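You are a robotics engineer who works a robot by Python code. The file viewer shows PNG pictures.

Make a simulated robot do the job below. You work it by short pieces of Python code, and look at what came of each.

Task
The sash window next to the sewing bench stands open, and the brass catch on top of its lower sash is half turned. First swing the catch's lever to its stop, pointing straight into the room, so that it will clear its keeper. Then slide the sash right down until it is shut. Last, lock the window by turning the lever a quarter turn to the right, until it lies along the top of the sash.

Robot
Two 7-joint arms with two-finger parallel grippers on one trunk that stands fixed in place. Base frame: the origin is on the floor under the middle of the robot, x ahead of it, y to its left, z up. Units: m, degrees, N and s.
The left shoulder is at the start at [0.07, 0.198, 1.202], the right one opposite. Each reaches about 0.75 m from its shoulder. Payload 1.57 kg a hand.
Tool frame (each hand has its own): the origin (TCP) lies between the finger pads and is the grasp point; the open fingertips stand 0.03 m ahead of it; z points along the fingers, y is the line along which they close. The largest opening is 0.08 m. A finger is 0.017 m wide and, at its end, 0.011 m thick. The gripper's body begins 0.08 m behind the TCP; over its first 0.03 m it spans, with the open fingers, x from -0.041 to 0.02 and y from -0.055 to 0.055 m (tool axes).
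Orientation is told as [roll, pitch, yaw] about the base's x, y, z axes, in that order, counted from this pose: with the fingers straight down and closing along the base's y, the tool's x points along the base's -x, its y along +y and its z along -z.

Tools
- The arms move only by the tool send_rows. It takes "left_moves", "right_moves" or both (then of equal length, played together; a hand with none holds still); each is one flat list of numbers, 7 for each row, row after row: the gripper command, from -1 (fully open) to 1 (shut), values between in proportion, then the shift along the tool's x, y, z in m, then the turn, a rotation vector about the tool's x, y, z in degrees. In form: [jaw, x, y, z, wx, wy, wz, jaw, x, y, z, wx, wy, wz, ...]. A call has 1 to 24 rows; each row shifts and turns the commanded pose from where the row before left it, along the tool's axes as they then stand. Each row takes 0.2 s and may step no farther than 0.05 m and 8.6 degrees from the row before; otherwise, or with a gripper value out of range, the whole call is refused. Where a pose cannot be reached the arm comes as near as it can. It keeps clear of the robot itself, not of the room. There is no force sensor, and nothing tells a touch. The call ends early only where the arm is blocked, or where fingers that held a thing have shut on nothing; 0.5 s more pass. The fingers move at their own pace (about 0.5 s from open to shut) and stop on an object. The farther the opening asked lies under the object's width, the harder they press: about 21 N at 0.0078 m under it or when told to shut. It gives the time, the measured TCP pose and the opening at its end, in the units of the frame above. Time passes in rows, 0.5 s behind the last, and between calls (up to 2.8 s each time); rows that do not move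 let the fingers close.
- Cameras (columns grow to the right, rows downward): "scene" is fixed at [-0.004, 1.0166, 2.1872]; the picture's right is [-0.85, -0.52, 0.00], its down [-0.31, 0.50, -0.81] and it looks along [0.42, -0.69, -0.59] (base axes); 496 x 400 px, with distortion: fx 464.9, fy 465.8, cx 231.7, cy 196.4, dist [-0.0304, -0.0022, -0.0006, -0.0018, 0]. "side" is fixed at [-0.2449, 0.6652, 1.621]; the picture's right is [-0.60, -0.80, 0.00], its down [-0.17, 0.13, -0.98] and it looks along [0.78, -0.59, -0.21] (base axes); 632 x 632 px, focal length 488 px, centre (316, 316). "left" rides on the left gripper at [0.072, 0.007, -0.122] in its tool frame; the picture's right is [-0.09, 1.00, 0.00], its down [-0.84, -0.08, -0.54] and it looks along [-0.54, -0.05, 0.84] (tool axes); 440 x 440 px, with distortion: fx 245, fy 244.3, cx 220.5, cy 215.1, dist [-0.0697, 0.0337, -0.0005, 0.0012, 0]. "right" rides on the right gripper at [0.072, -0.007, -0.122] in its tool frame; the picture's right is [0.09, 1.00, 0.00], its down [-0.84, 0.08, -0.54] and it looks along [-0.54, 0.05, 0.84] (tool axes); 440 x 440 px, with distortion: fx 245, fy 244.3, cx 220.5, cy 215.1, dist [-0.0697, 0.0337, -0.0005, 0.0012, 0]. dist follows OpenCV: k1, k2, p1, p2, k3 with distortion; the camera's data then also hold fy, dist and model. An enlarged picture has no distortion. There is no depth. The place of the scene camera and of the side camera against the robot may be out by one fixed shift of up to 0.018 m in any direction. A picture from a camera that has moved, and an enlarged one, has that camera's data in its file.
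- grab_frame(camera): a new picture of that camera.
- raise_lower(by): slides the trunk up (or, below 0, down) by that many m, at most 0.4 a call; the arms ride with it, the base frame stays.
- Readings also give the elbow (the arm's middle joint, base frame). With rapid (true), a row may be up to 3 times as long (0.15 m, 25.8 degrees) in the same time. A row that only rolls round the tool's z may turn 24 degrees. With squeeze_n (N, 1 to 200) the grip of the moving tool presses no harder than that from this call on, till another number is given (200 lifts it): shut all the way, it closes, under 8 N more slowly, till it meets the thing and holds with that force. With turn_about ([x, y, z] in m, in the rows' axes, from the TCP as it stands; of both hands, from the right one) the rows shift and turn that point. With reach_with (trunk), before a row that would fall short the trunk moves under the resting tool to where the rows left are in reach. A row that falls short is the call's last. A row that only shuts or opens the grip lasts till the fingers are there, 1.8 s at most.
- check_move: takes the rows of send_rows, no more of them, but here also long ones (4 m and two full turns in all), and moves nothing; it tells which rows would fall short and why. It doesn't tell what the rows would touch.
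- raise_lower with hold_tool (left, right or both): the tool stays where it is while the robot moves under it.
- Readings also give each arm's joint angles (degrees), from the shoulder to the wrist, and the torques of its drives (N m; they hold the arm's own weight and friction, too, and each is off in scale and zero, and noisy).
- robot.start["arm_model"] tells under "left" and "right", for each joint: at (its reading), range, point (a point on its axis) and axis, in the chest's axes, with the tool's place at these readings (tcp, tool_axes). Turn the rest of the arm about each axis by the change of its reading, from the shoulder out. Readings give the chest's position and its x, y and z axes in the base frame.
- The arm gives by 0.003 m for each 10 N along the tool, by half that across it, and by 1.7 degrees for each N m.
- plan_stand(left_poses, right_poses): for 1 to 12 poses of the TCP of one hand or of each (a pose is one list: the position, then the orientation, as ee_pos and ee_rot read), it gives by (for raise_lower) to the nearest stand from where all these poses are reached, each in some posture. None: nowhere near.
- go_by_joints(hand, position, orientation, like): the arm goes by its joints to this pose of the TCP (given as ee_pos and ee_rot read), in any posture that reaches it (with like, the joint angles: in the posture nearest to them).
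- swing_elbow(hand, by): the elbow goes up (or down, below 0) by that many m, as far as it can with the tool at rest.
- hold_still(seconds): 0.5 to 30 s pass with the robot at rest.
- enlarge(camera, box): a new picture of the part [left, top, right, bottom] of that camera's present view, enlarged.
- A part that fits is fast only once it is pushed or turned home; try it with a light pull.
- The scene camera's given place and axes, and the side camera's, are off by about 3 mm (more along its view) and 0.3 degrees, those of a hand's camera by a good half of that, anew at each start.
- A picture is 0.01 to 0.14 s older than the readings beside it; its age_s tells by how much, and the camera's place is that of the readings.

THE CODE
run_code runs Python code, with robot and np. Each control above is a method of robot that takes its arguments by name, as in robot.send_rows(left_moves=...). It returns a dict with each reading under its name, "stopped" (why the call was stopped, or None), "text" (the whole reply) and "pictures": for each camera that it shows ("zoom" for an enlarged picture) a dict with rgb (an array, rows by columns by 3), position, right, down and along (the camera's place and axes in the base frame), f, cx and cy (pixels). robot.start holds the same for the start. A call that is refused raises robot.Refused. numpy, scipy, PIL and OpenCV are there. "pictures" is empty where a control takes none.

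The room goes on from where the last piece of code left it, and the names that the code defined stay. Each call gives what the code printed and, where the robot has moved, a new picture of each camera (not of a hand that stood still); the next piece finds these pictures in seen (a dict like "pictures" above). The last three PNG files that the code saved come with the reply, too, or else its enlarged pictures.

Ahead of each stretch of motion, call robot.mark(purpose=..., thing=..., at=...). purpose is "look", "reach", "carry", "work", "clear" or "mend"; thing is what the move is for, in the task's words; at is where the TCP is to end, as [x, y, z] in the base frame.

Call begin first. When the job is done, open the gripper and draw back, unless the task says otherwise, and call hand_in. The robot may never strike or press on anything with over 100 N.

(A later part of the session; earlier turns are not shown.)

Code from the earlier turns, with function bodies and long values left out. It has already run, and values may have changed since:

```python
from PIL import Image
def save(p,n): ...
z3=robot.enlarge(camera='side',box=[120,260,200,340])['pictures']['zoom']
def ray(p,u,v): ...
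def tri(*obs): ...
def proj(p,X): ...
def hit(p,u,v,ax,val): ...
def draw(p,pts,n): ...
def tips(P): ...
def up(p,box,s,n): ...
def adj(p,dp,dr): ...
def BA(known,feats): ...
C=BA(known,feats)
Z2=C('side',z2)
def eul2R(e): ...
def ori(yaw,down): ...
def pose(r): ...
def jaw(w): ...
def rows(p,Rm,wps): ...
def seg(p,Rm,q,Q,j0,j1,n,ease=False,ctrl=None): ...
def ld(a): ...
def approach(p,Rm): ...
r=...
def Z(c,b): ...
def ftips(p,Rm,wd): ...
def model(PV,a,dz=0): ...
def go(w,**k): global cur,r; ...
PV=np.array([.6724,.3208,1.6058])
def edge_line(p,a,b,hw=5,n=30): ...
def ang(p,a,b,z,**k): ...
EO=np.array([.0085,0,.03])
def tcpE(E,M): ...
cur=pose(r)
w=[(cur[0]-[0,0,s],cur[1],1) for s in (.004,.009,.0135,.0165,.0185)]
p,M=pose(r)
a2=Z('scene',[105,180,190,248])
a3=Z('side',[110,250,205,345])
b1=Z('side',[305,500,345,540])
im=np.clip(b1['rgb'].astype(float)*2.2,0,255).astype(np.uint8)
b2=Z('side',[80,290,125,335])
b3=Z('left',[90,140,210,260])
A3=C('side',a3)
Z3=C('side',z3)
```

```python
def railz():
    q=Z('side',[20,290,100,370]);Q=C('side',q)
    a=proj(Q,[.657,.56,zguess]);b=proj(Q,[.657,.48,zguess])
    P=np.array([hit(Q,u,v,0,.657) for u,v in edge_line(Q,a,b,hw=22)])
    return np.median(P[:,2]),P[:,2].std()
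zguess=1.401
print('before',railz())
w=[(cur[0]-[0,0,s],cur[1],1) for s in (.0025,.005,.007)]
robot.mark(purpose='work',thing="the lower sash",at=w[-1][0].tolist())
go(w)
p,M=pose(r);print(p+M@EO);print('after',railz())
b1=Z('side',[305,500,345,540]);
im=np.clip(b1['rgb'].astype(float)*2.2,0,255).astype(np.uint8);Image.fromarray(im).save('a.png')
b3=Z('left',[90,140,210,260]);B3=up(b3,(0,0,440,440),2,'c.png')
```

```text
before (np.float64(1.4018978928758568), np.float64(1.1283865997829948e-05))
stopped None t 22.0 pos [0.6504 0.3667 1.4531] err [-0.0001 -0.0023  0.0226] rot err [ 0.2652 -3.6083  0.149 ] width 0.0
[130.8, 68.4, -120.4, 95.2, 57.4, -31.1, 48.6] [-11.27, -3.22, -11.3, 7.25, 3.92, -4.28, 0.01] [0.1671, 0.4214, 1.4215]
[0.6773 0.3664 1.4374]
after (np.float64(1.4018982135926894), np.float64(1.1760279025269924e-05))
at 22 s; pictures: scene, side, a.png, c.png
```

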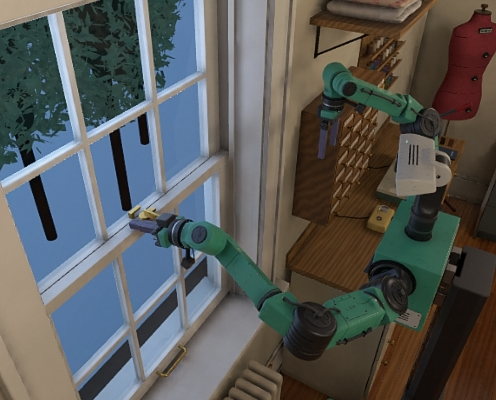

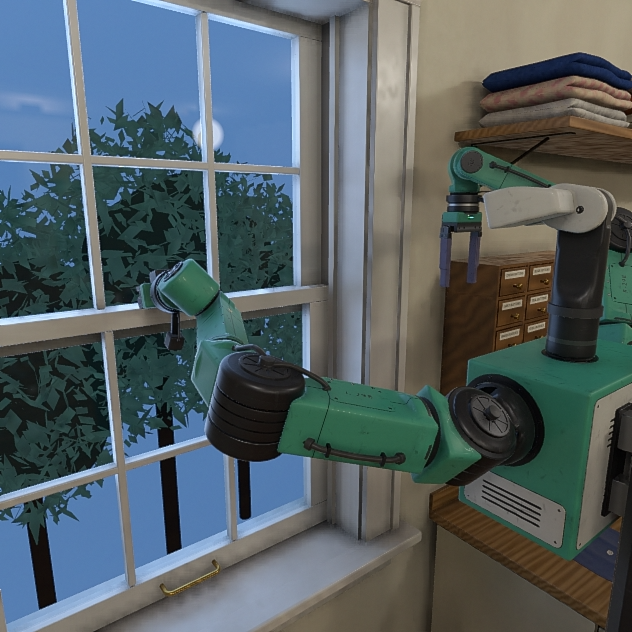

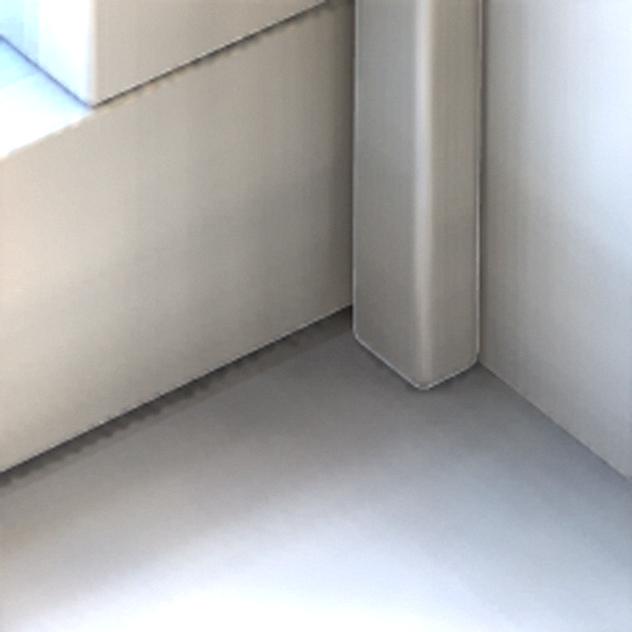

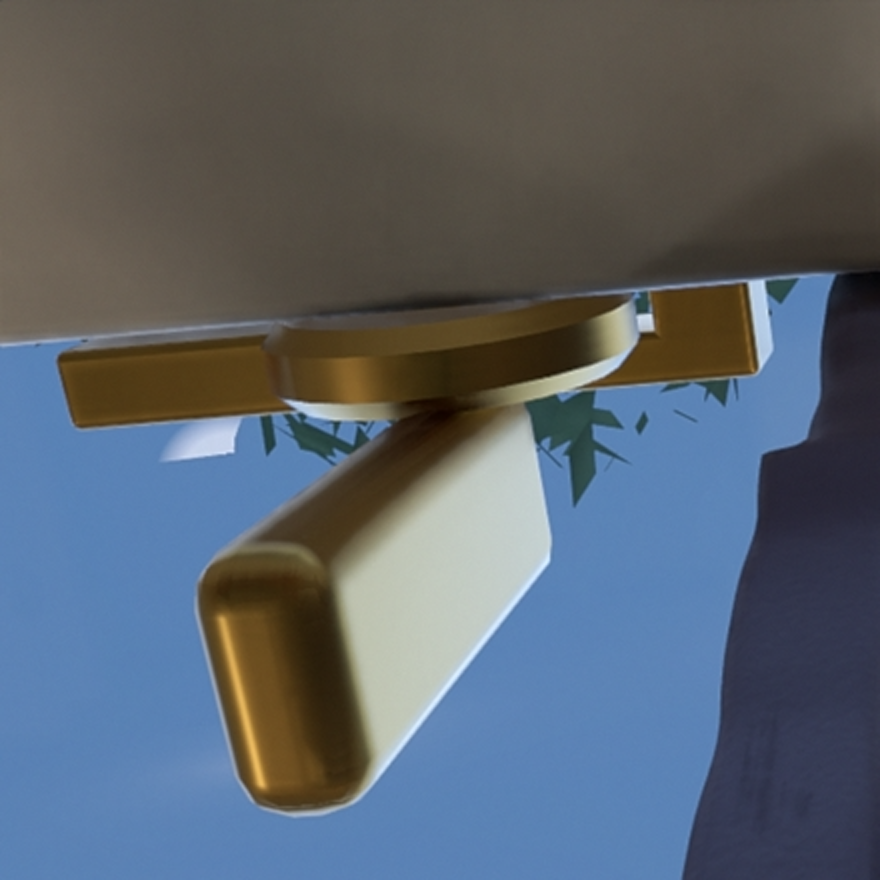

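```python
print('disc',hit(B3,268,360,0,.6724),hit(B3,640,325,0,.6724))
Es=[[.6764,.3685,1.424],[.6764,.3685,1.436],[.675,.3685,1.445],[.667,.367,1.449],[.654,.362,1.448],[.641,.355,1.446],[.633,.348,1.4445],[.630,.344,1.444]]
dn=[18,18,17.5,16.5,15,13.5,12.5,12]
w=[(tcpE(E,ori(-1,d)),ori(-1,d),1) for E,d in zip(Es,dn)]
robot.mark(purpose='reach',thing="the catch's lever",at=w[-1][0].tolist())
go(w)
p,M=pose(r);print(p+M@EO);print('rail',railz())
b3=Z('left',[130,115,260,245]);B3=up(b3,(0,0,440,440),2,'a.png')
a2=Z('scene',[110,185,185,245]);A2=up(a2,(0,0,a2['rgb'].shape[1],a2['rgb'].shape[0]),2,'b.png')
pts=ftips(p,M,0)+model(PV,0,-.1493)
draw(B3,pts,'a.png');draw(C('scene',A2),pts,'b.png')
```

```text
disc [0.6724 0.3021 1.4419] [0.6724 0.3372 1.4417]
stopped None t 24.0 pos [0.6032 0.3414 1.4586] err [ 0.0008 -0.0031  0.    ] rot err [-0.2712  0.3021 -0.1709] width 0.0
[132.7, 78.5, -117.2, 111.4, 48.7, -38.4, 54.8] [8.86, -5.29, 7.44, -0.5, -1.08, 0.3, -0.06] [0.135, 0.4401, 1.3976]
[0.6307 0.3408 1.4439]
rail (np.float64(1.401897550369218), np.float64(1.1840392141975765e-05))
at 24 s; pictures: scene, left, side, a.png, b.png
```

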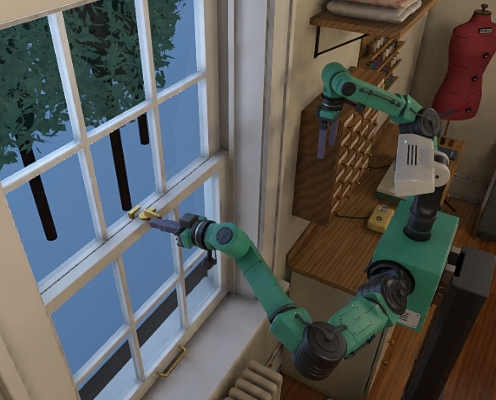

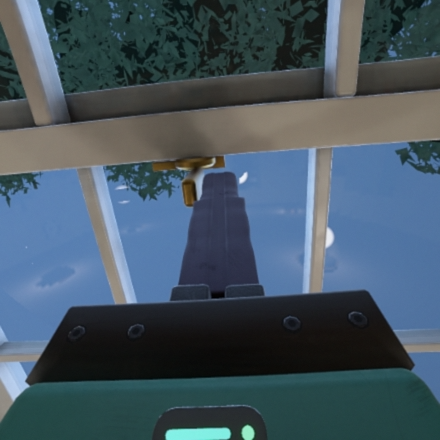

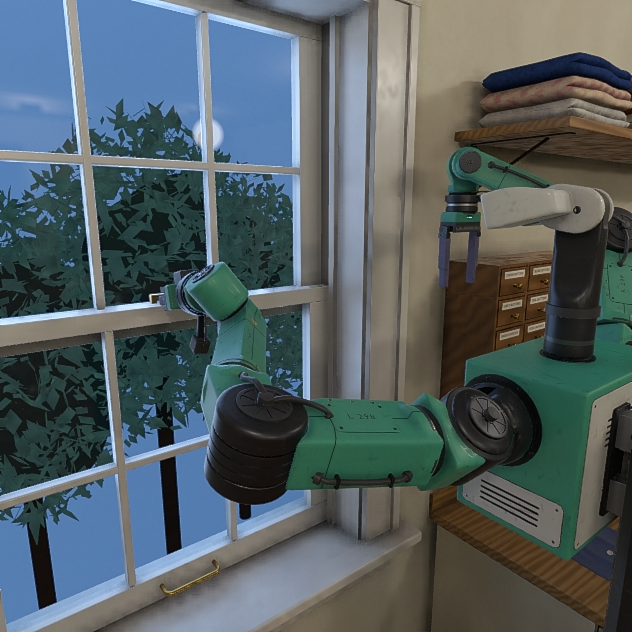

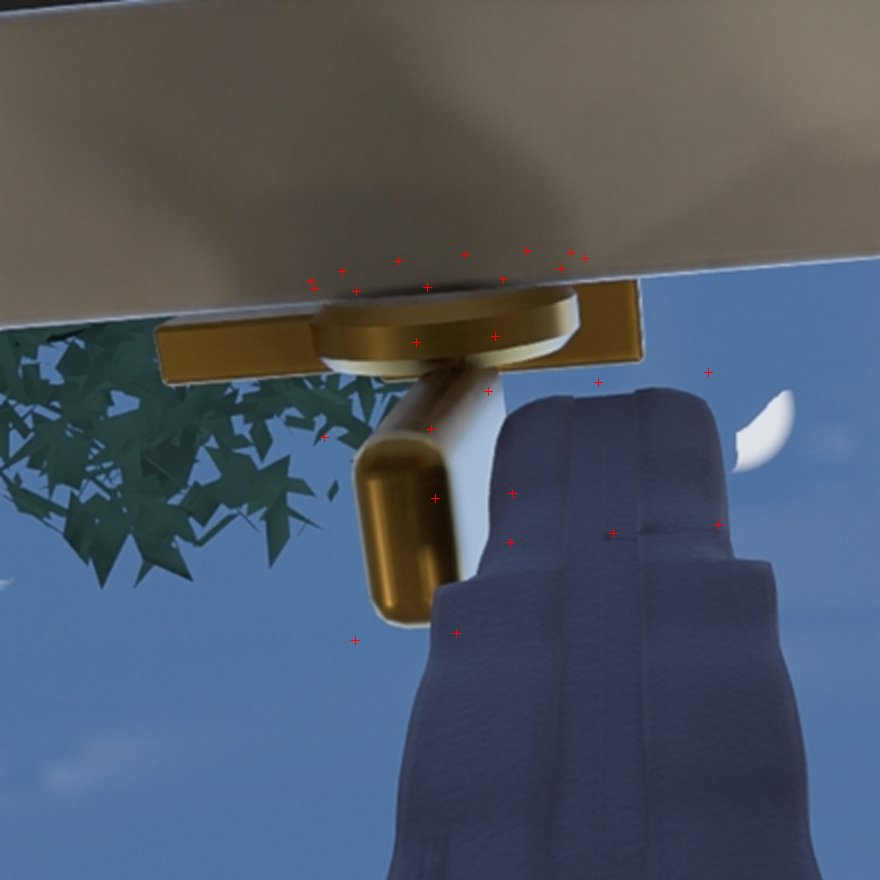

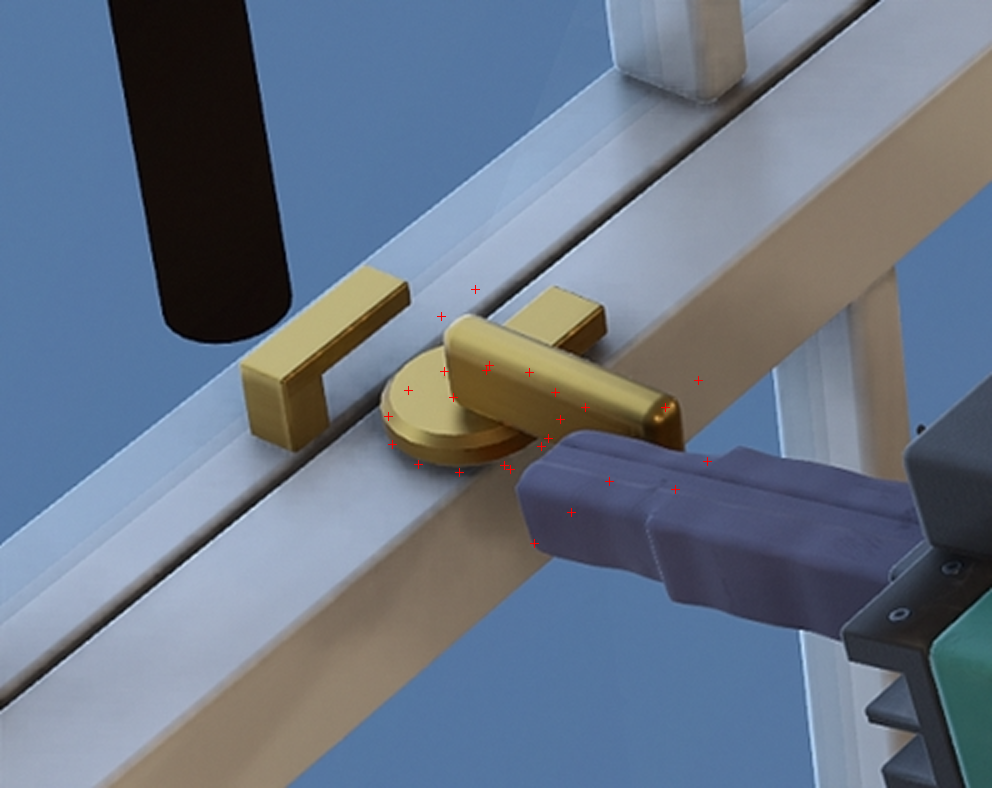

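```python
cur=pose(r);M=cur[1];FO=np.array([-.007,0,.03])
F0=cur[0]+M@FO;print(F0)
def lockpose(a):
    rr=.043-.003*min(a,90)/90
    t=np.array([np.sin(np.radians(a)),-np.cos(np.radians(a)),0])
    F=PV+rr*ld(a)-.010*t+np.array([.005,.006,0]);F[2]=F0[2]
    return (F-M@FO,M,1)
w=[lockpose(a) for a in (0,6,14,23,32,41,50,59,67,75,82,87,91,93)]
for x in w:print(x[0]+M@FO)
robot.mark(purpose='work',thing="the catch's lever",at=w[-1][0].tolist())
go(w)
p,Mm=pose(r);print(p+Mm@FO);print('rail',railz())
b3=Z('left',[175,115,305,245]);B3=up(b3,(0,0,440,440),2,'a.png')
a2=Z('scene',[115,180,185,236]);A2=up(a2,(0,0,a2['rgb'].shape[1],a2['rgb'].shape[0]),2,'b.png')
a3=Z('side',[130,260,210,340]);save(a3,'c.png')
```

```text
[0.634  0.3408 1.4591]
[0.6344 0.3368 1.4591]
[0.6338 0.3323 1.4591]
[0.6337 0.3262 1.4591]
[0.6346 0.3195 1.4591]
[0.6365 0.3131 1.4591]
[0.6394 0.307  1.4591]
[0.6432 0.3016 1.4591]
[0.6477 0.2968 1.4591]
[0.6523 0.2932 1.4591]
[0.6573 0.2903 1.4591]
[0.6619 0.2883 1.4591]
[0.6653 0.2873 1.4591]
[0.6681 0.2866 1.4591]
[0.6695 0.2863 1.4591]
stopped None t 27.0 pos [0.6365 0.2902 1.4608] err [-0.0022  0.0032  0.0022] rot err [ 0.0211 -0.2    -0.1023] width 0.0
[130.1, 66.2, -119.2, 105.7, 41.9, -38.0, 67.8] [10.24, -5.03, 7.17, -2.18, -1.09, 0.26, -0.05] [0.1734, 0.4169, 1.4273]
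[0.6673 0.2895 1.4614]
rail (np.float64(1.401899368213849), np.float64(1.1060872030738485e-05))
at 27 s; pictures: scene, left, side, a.png, b.png, c.png
```

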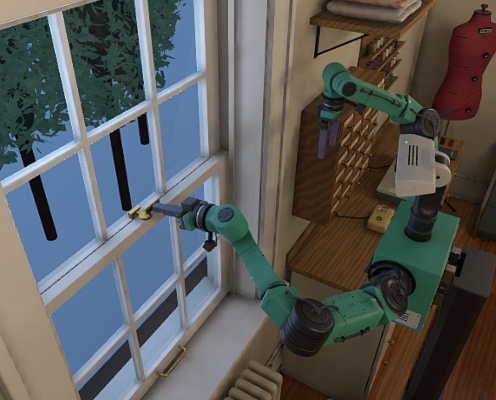

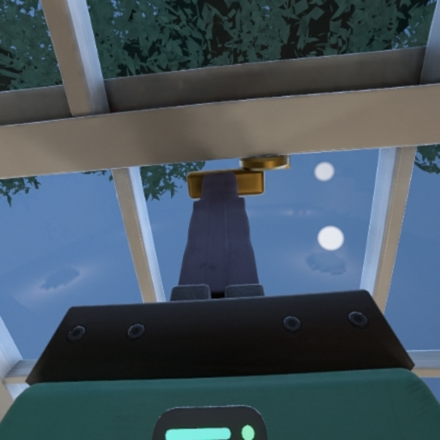

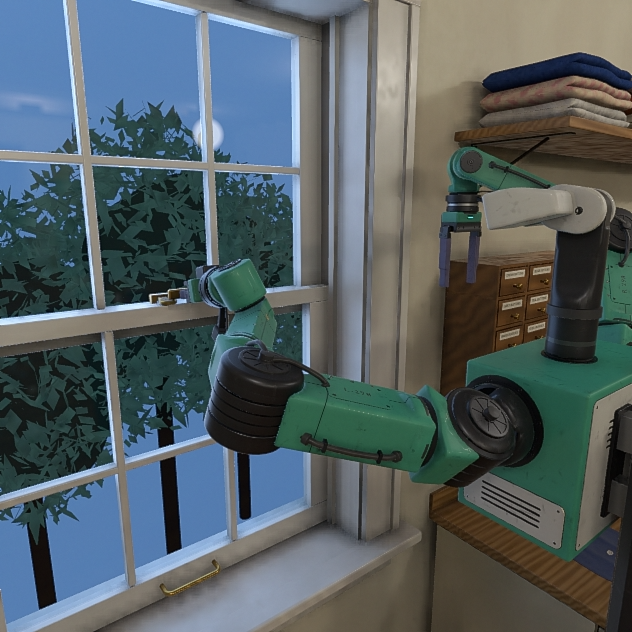

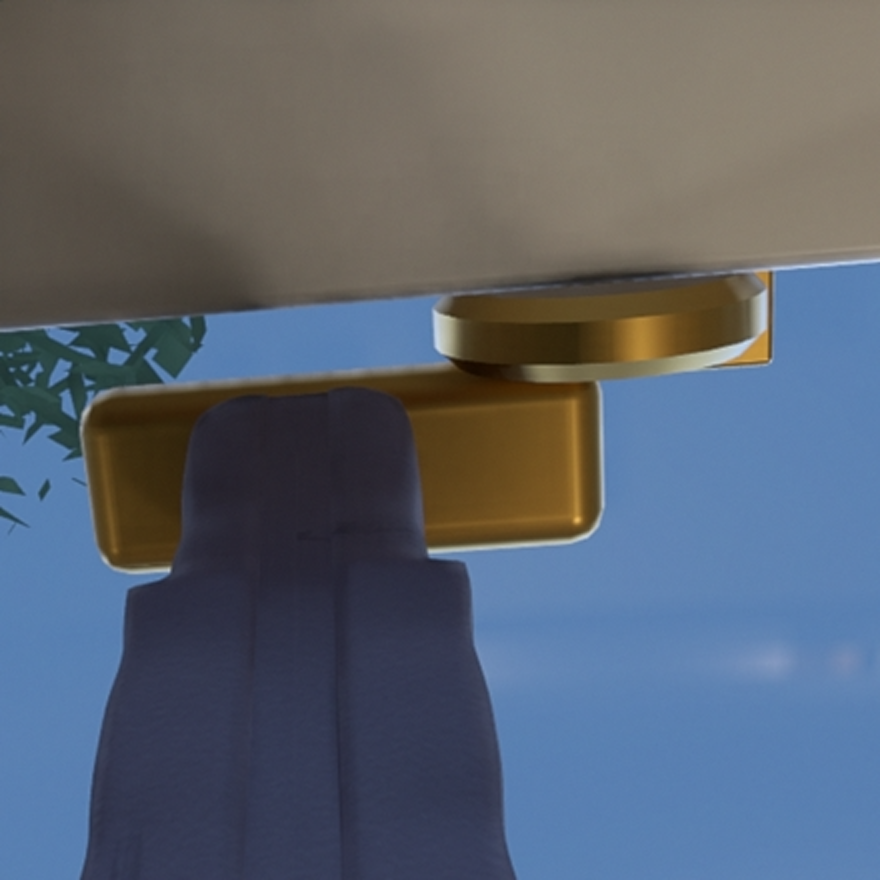

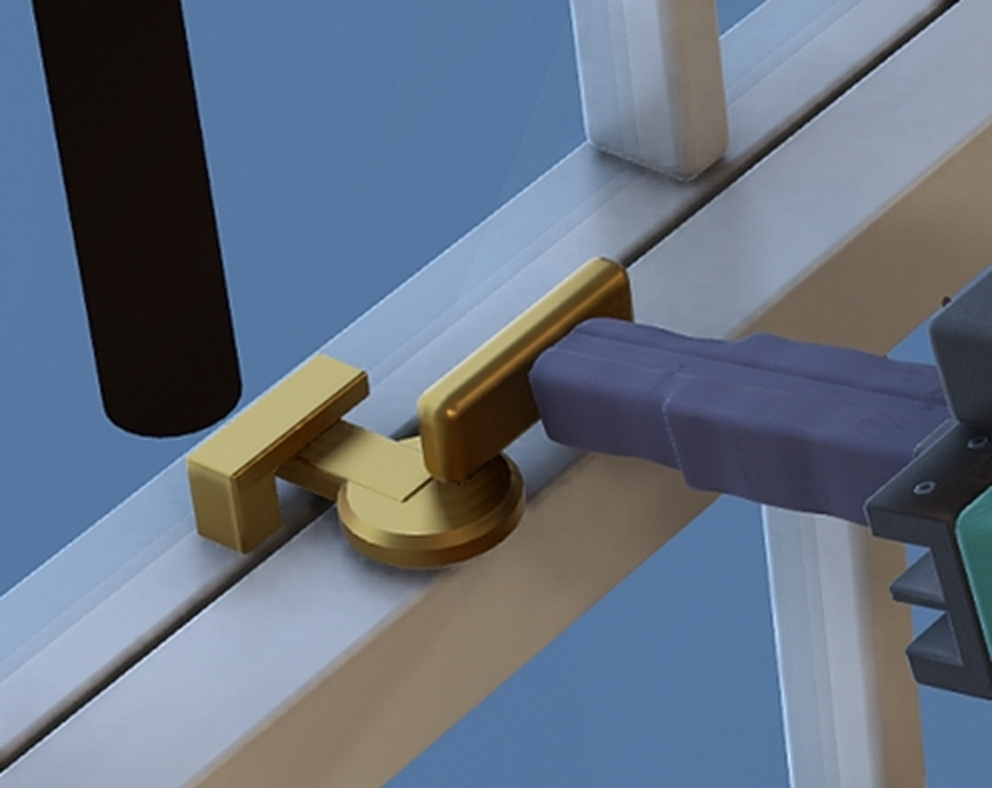

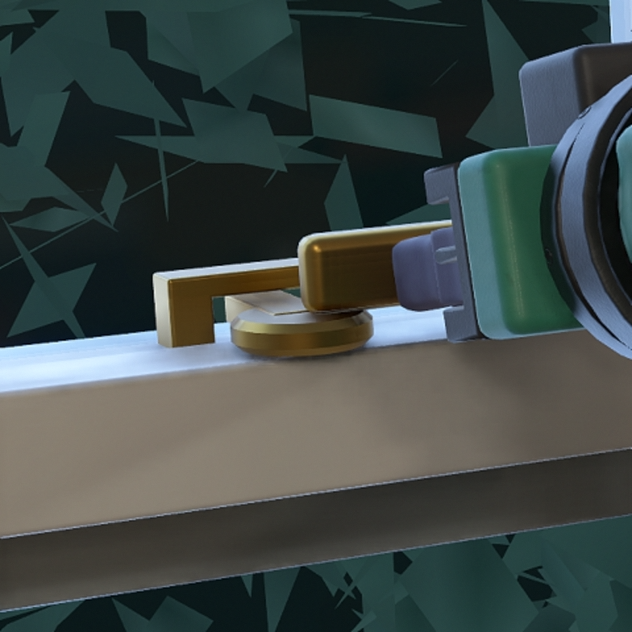

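```python
B=C('scene',A2)
print('lever',ang(B,(435,384),(585,264),1.4637,hw=5))
print('keeper',ang(B,(197,451),(318,358),1.4519,hw=4))
print('meeting rail back',ang(B,(260,391),(570,155),1.4337,hw=4))
print('tongue',ang(B,(348,423),(390,440),1.4447,hw=3))
```

```text
lever (np.float64(89.43), array([0.673 , 0.2947, 1.4637]))
keeper (np.float64(89.85), array([0.7087, 0.3262, 1.4519]))
meeting rail back (np.float64(90.07), array([0.7277, 0.2612, 1.4337]))
tongue (np.float64(0.3), array([0.6921, 0.3151, 1.4447]))
at 27 s; pictures: none, as the robot has not moved
```

```python
w=[(cur[0]+np.array([-s,0,.15*s]),cur[1],j) for s,j in zip((.006,.018,.036,.058,.078,.092,.10),(1,1,.4,-.3,-1,-1,-1))]
c=robot.check_move(left_moves=rows(cur[0],cur[1],w))['text'];print(c)
if 'every row' in c:
    robot.mark(purpose='clear',thing="the catch's lever",at=w[-1][0].tolist())
    go(w)
a2=Z('scene',[115,180,185,236]);A2=up(a2,(0,0,a2['rgb'].shape[1],a2['rgb'].shape[0]),2,'b.png')
B=C('scene',A2);print('lever',ang(B,(435,384),(585,264),1.4637,hw=5),'rail',railz())
```

```text
every row is in reach
stopped None t 28.8 pos [0.5375 0.2876 1.4706] err [-0.0012  0.0006 -0.003 ] rot err [ 0.1453 -0.4005  0.0845] width 0.0801
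[136.4, 84.5, -113.4, 129.8, 46.0, -52.4, 60.9] [7.73, -5.83, 6.32, -1.25, -0.98, 0.29, -0.12] [0.1114, 0.4453, 1.3851]
lever (np.float64(89.4), array([0.673 , 0.2947, 1.4637])) rail (np.float64(1.4018979347944702), np.float64(1.2129215040266623e-05))
at 29 s; pictures: scene, left, side, b.png
```

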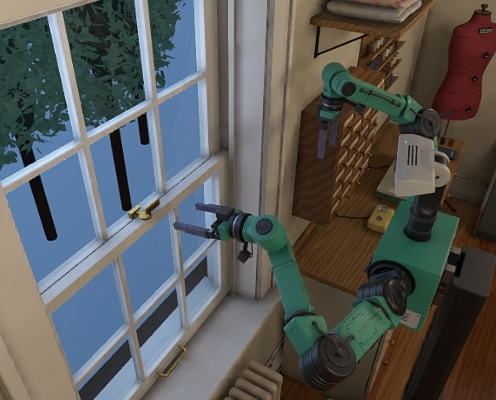

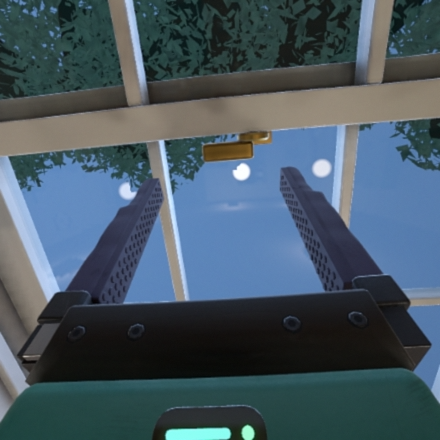

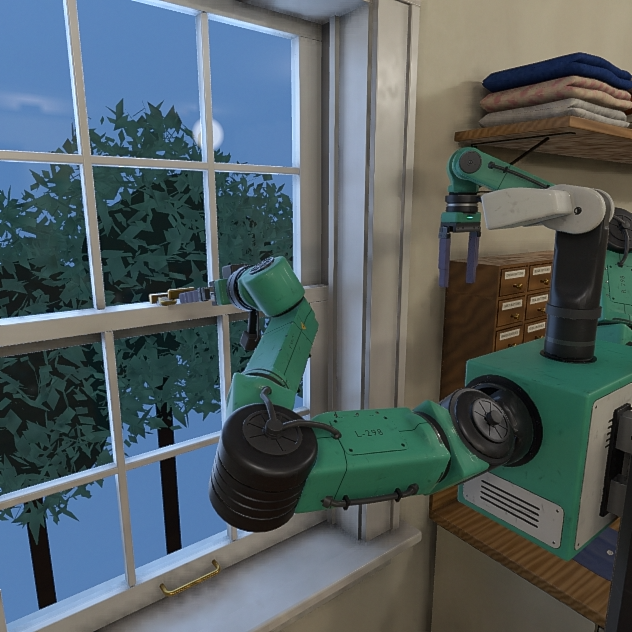

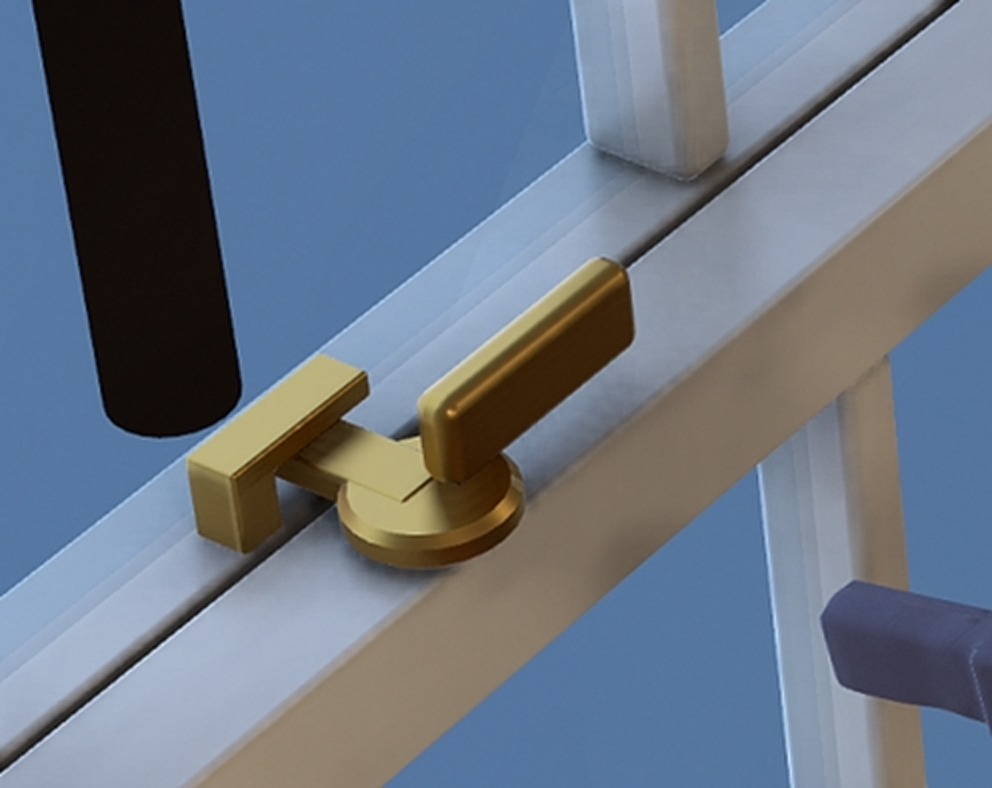

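Request:
hand_in()

```text
Handed in.
```

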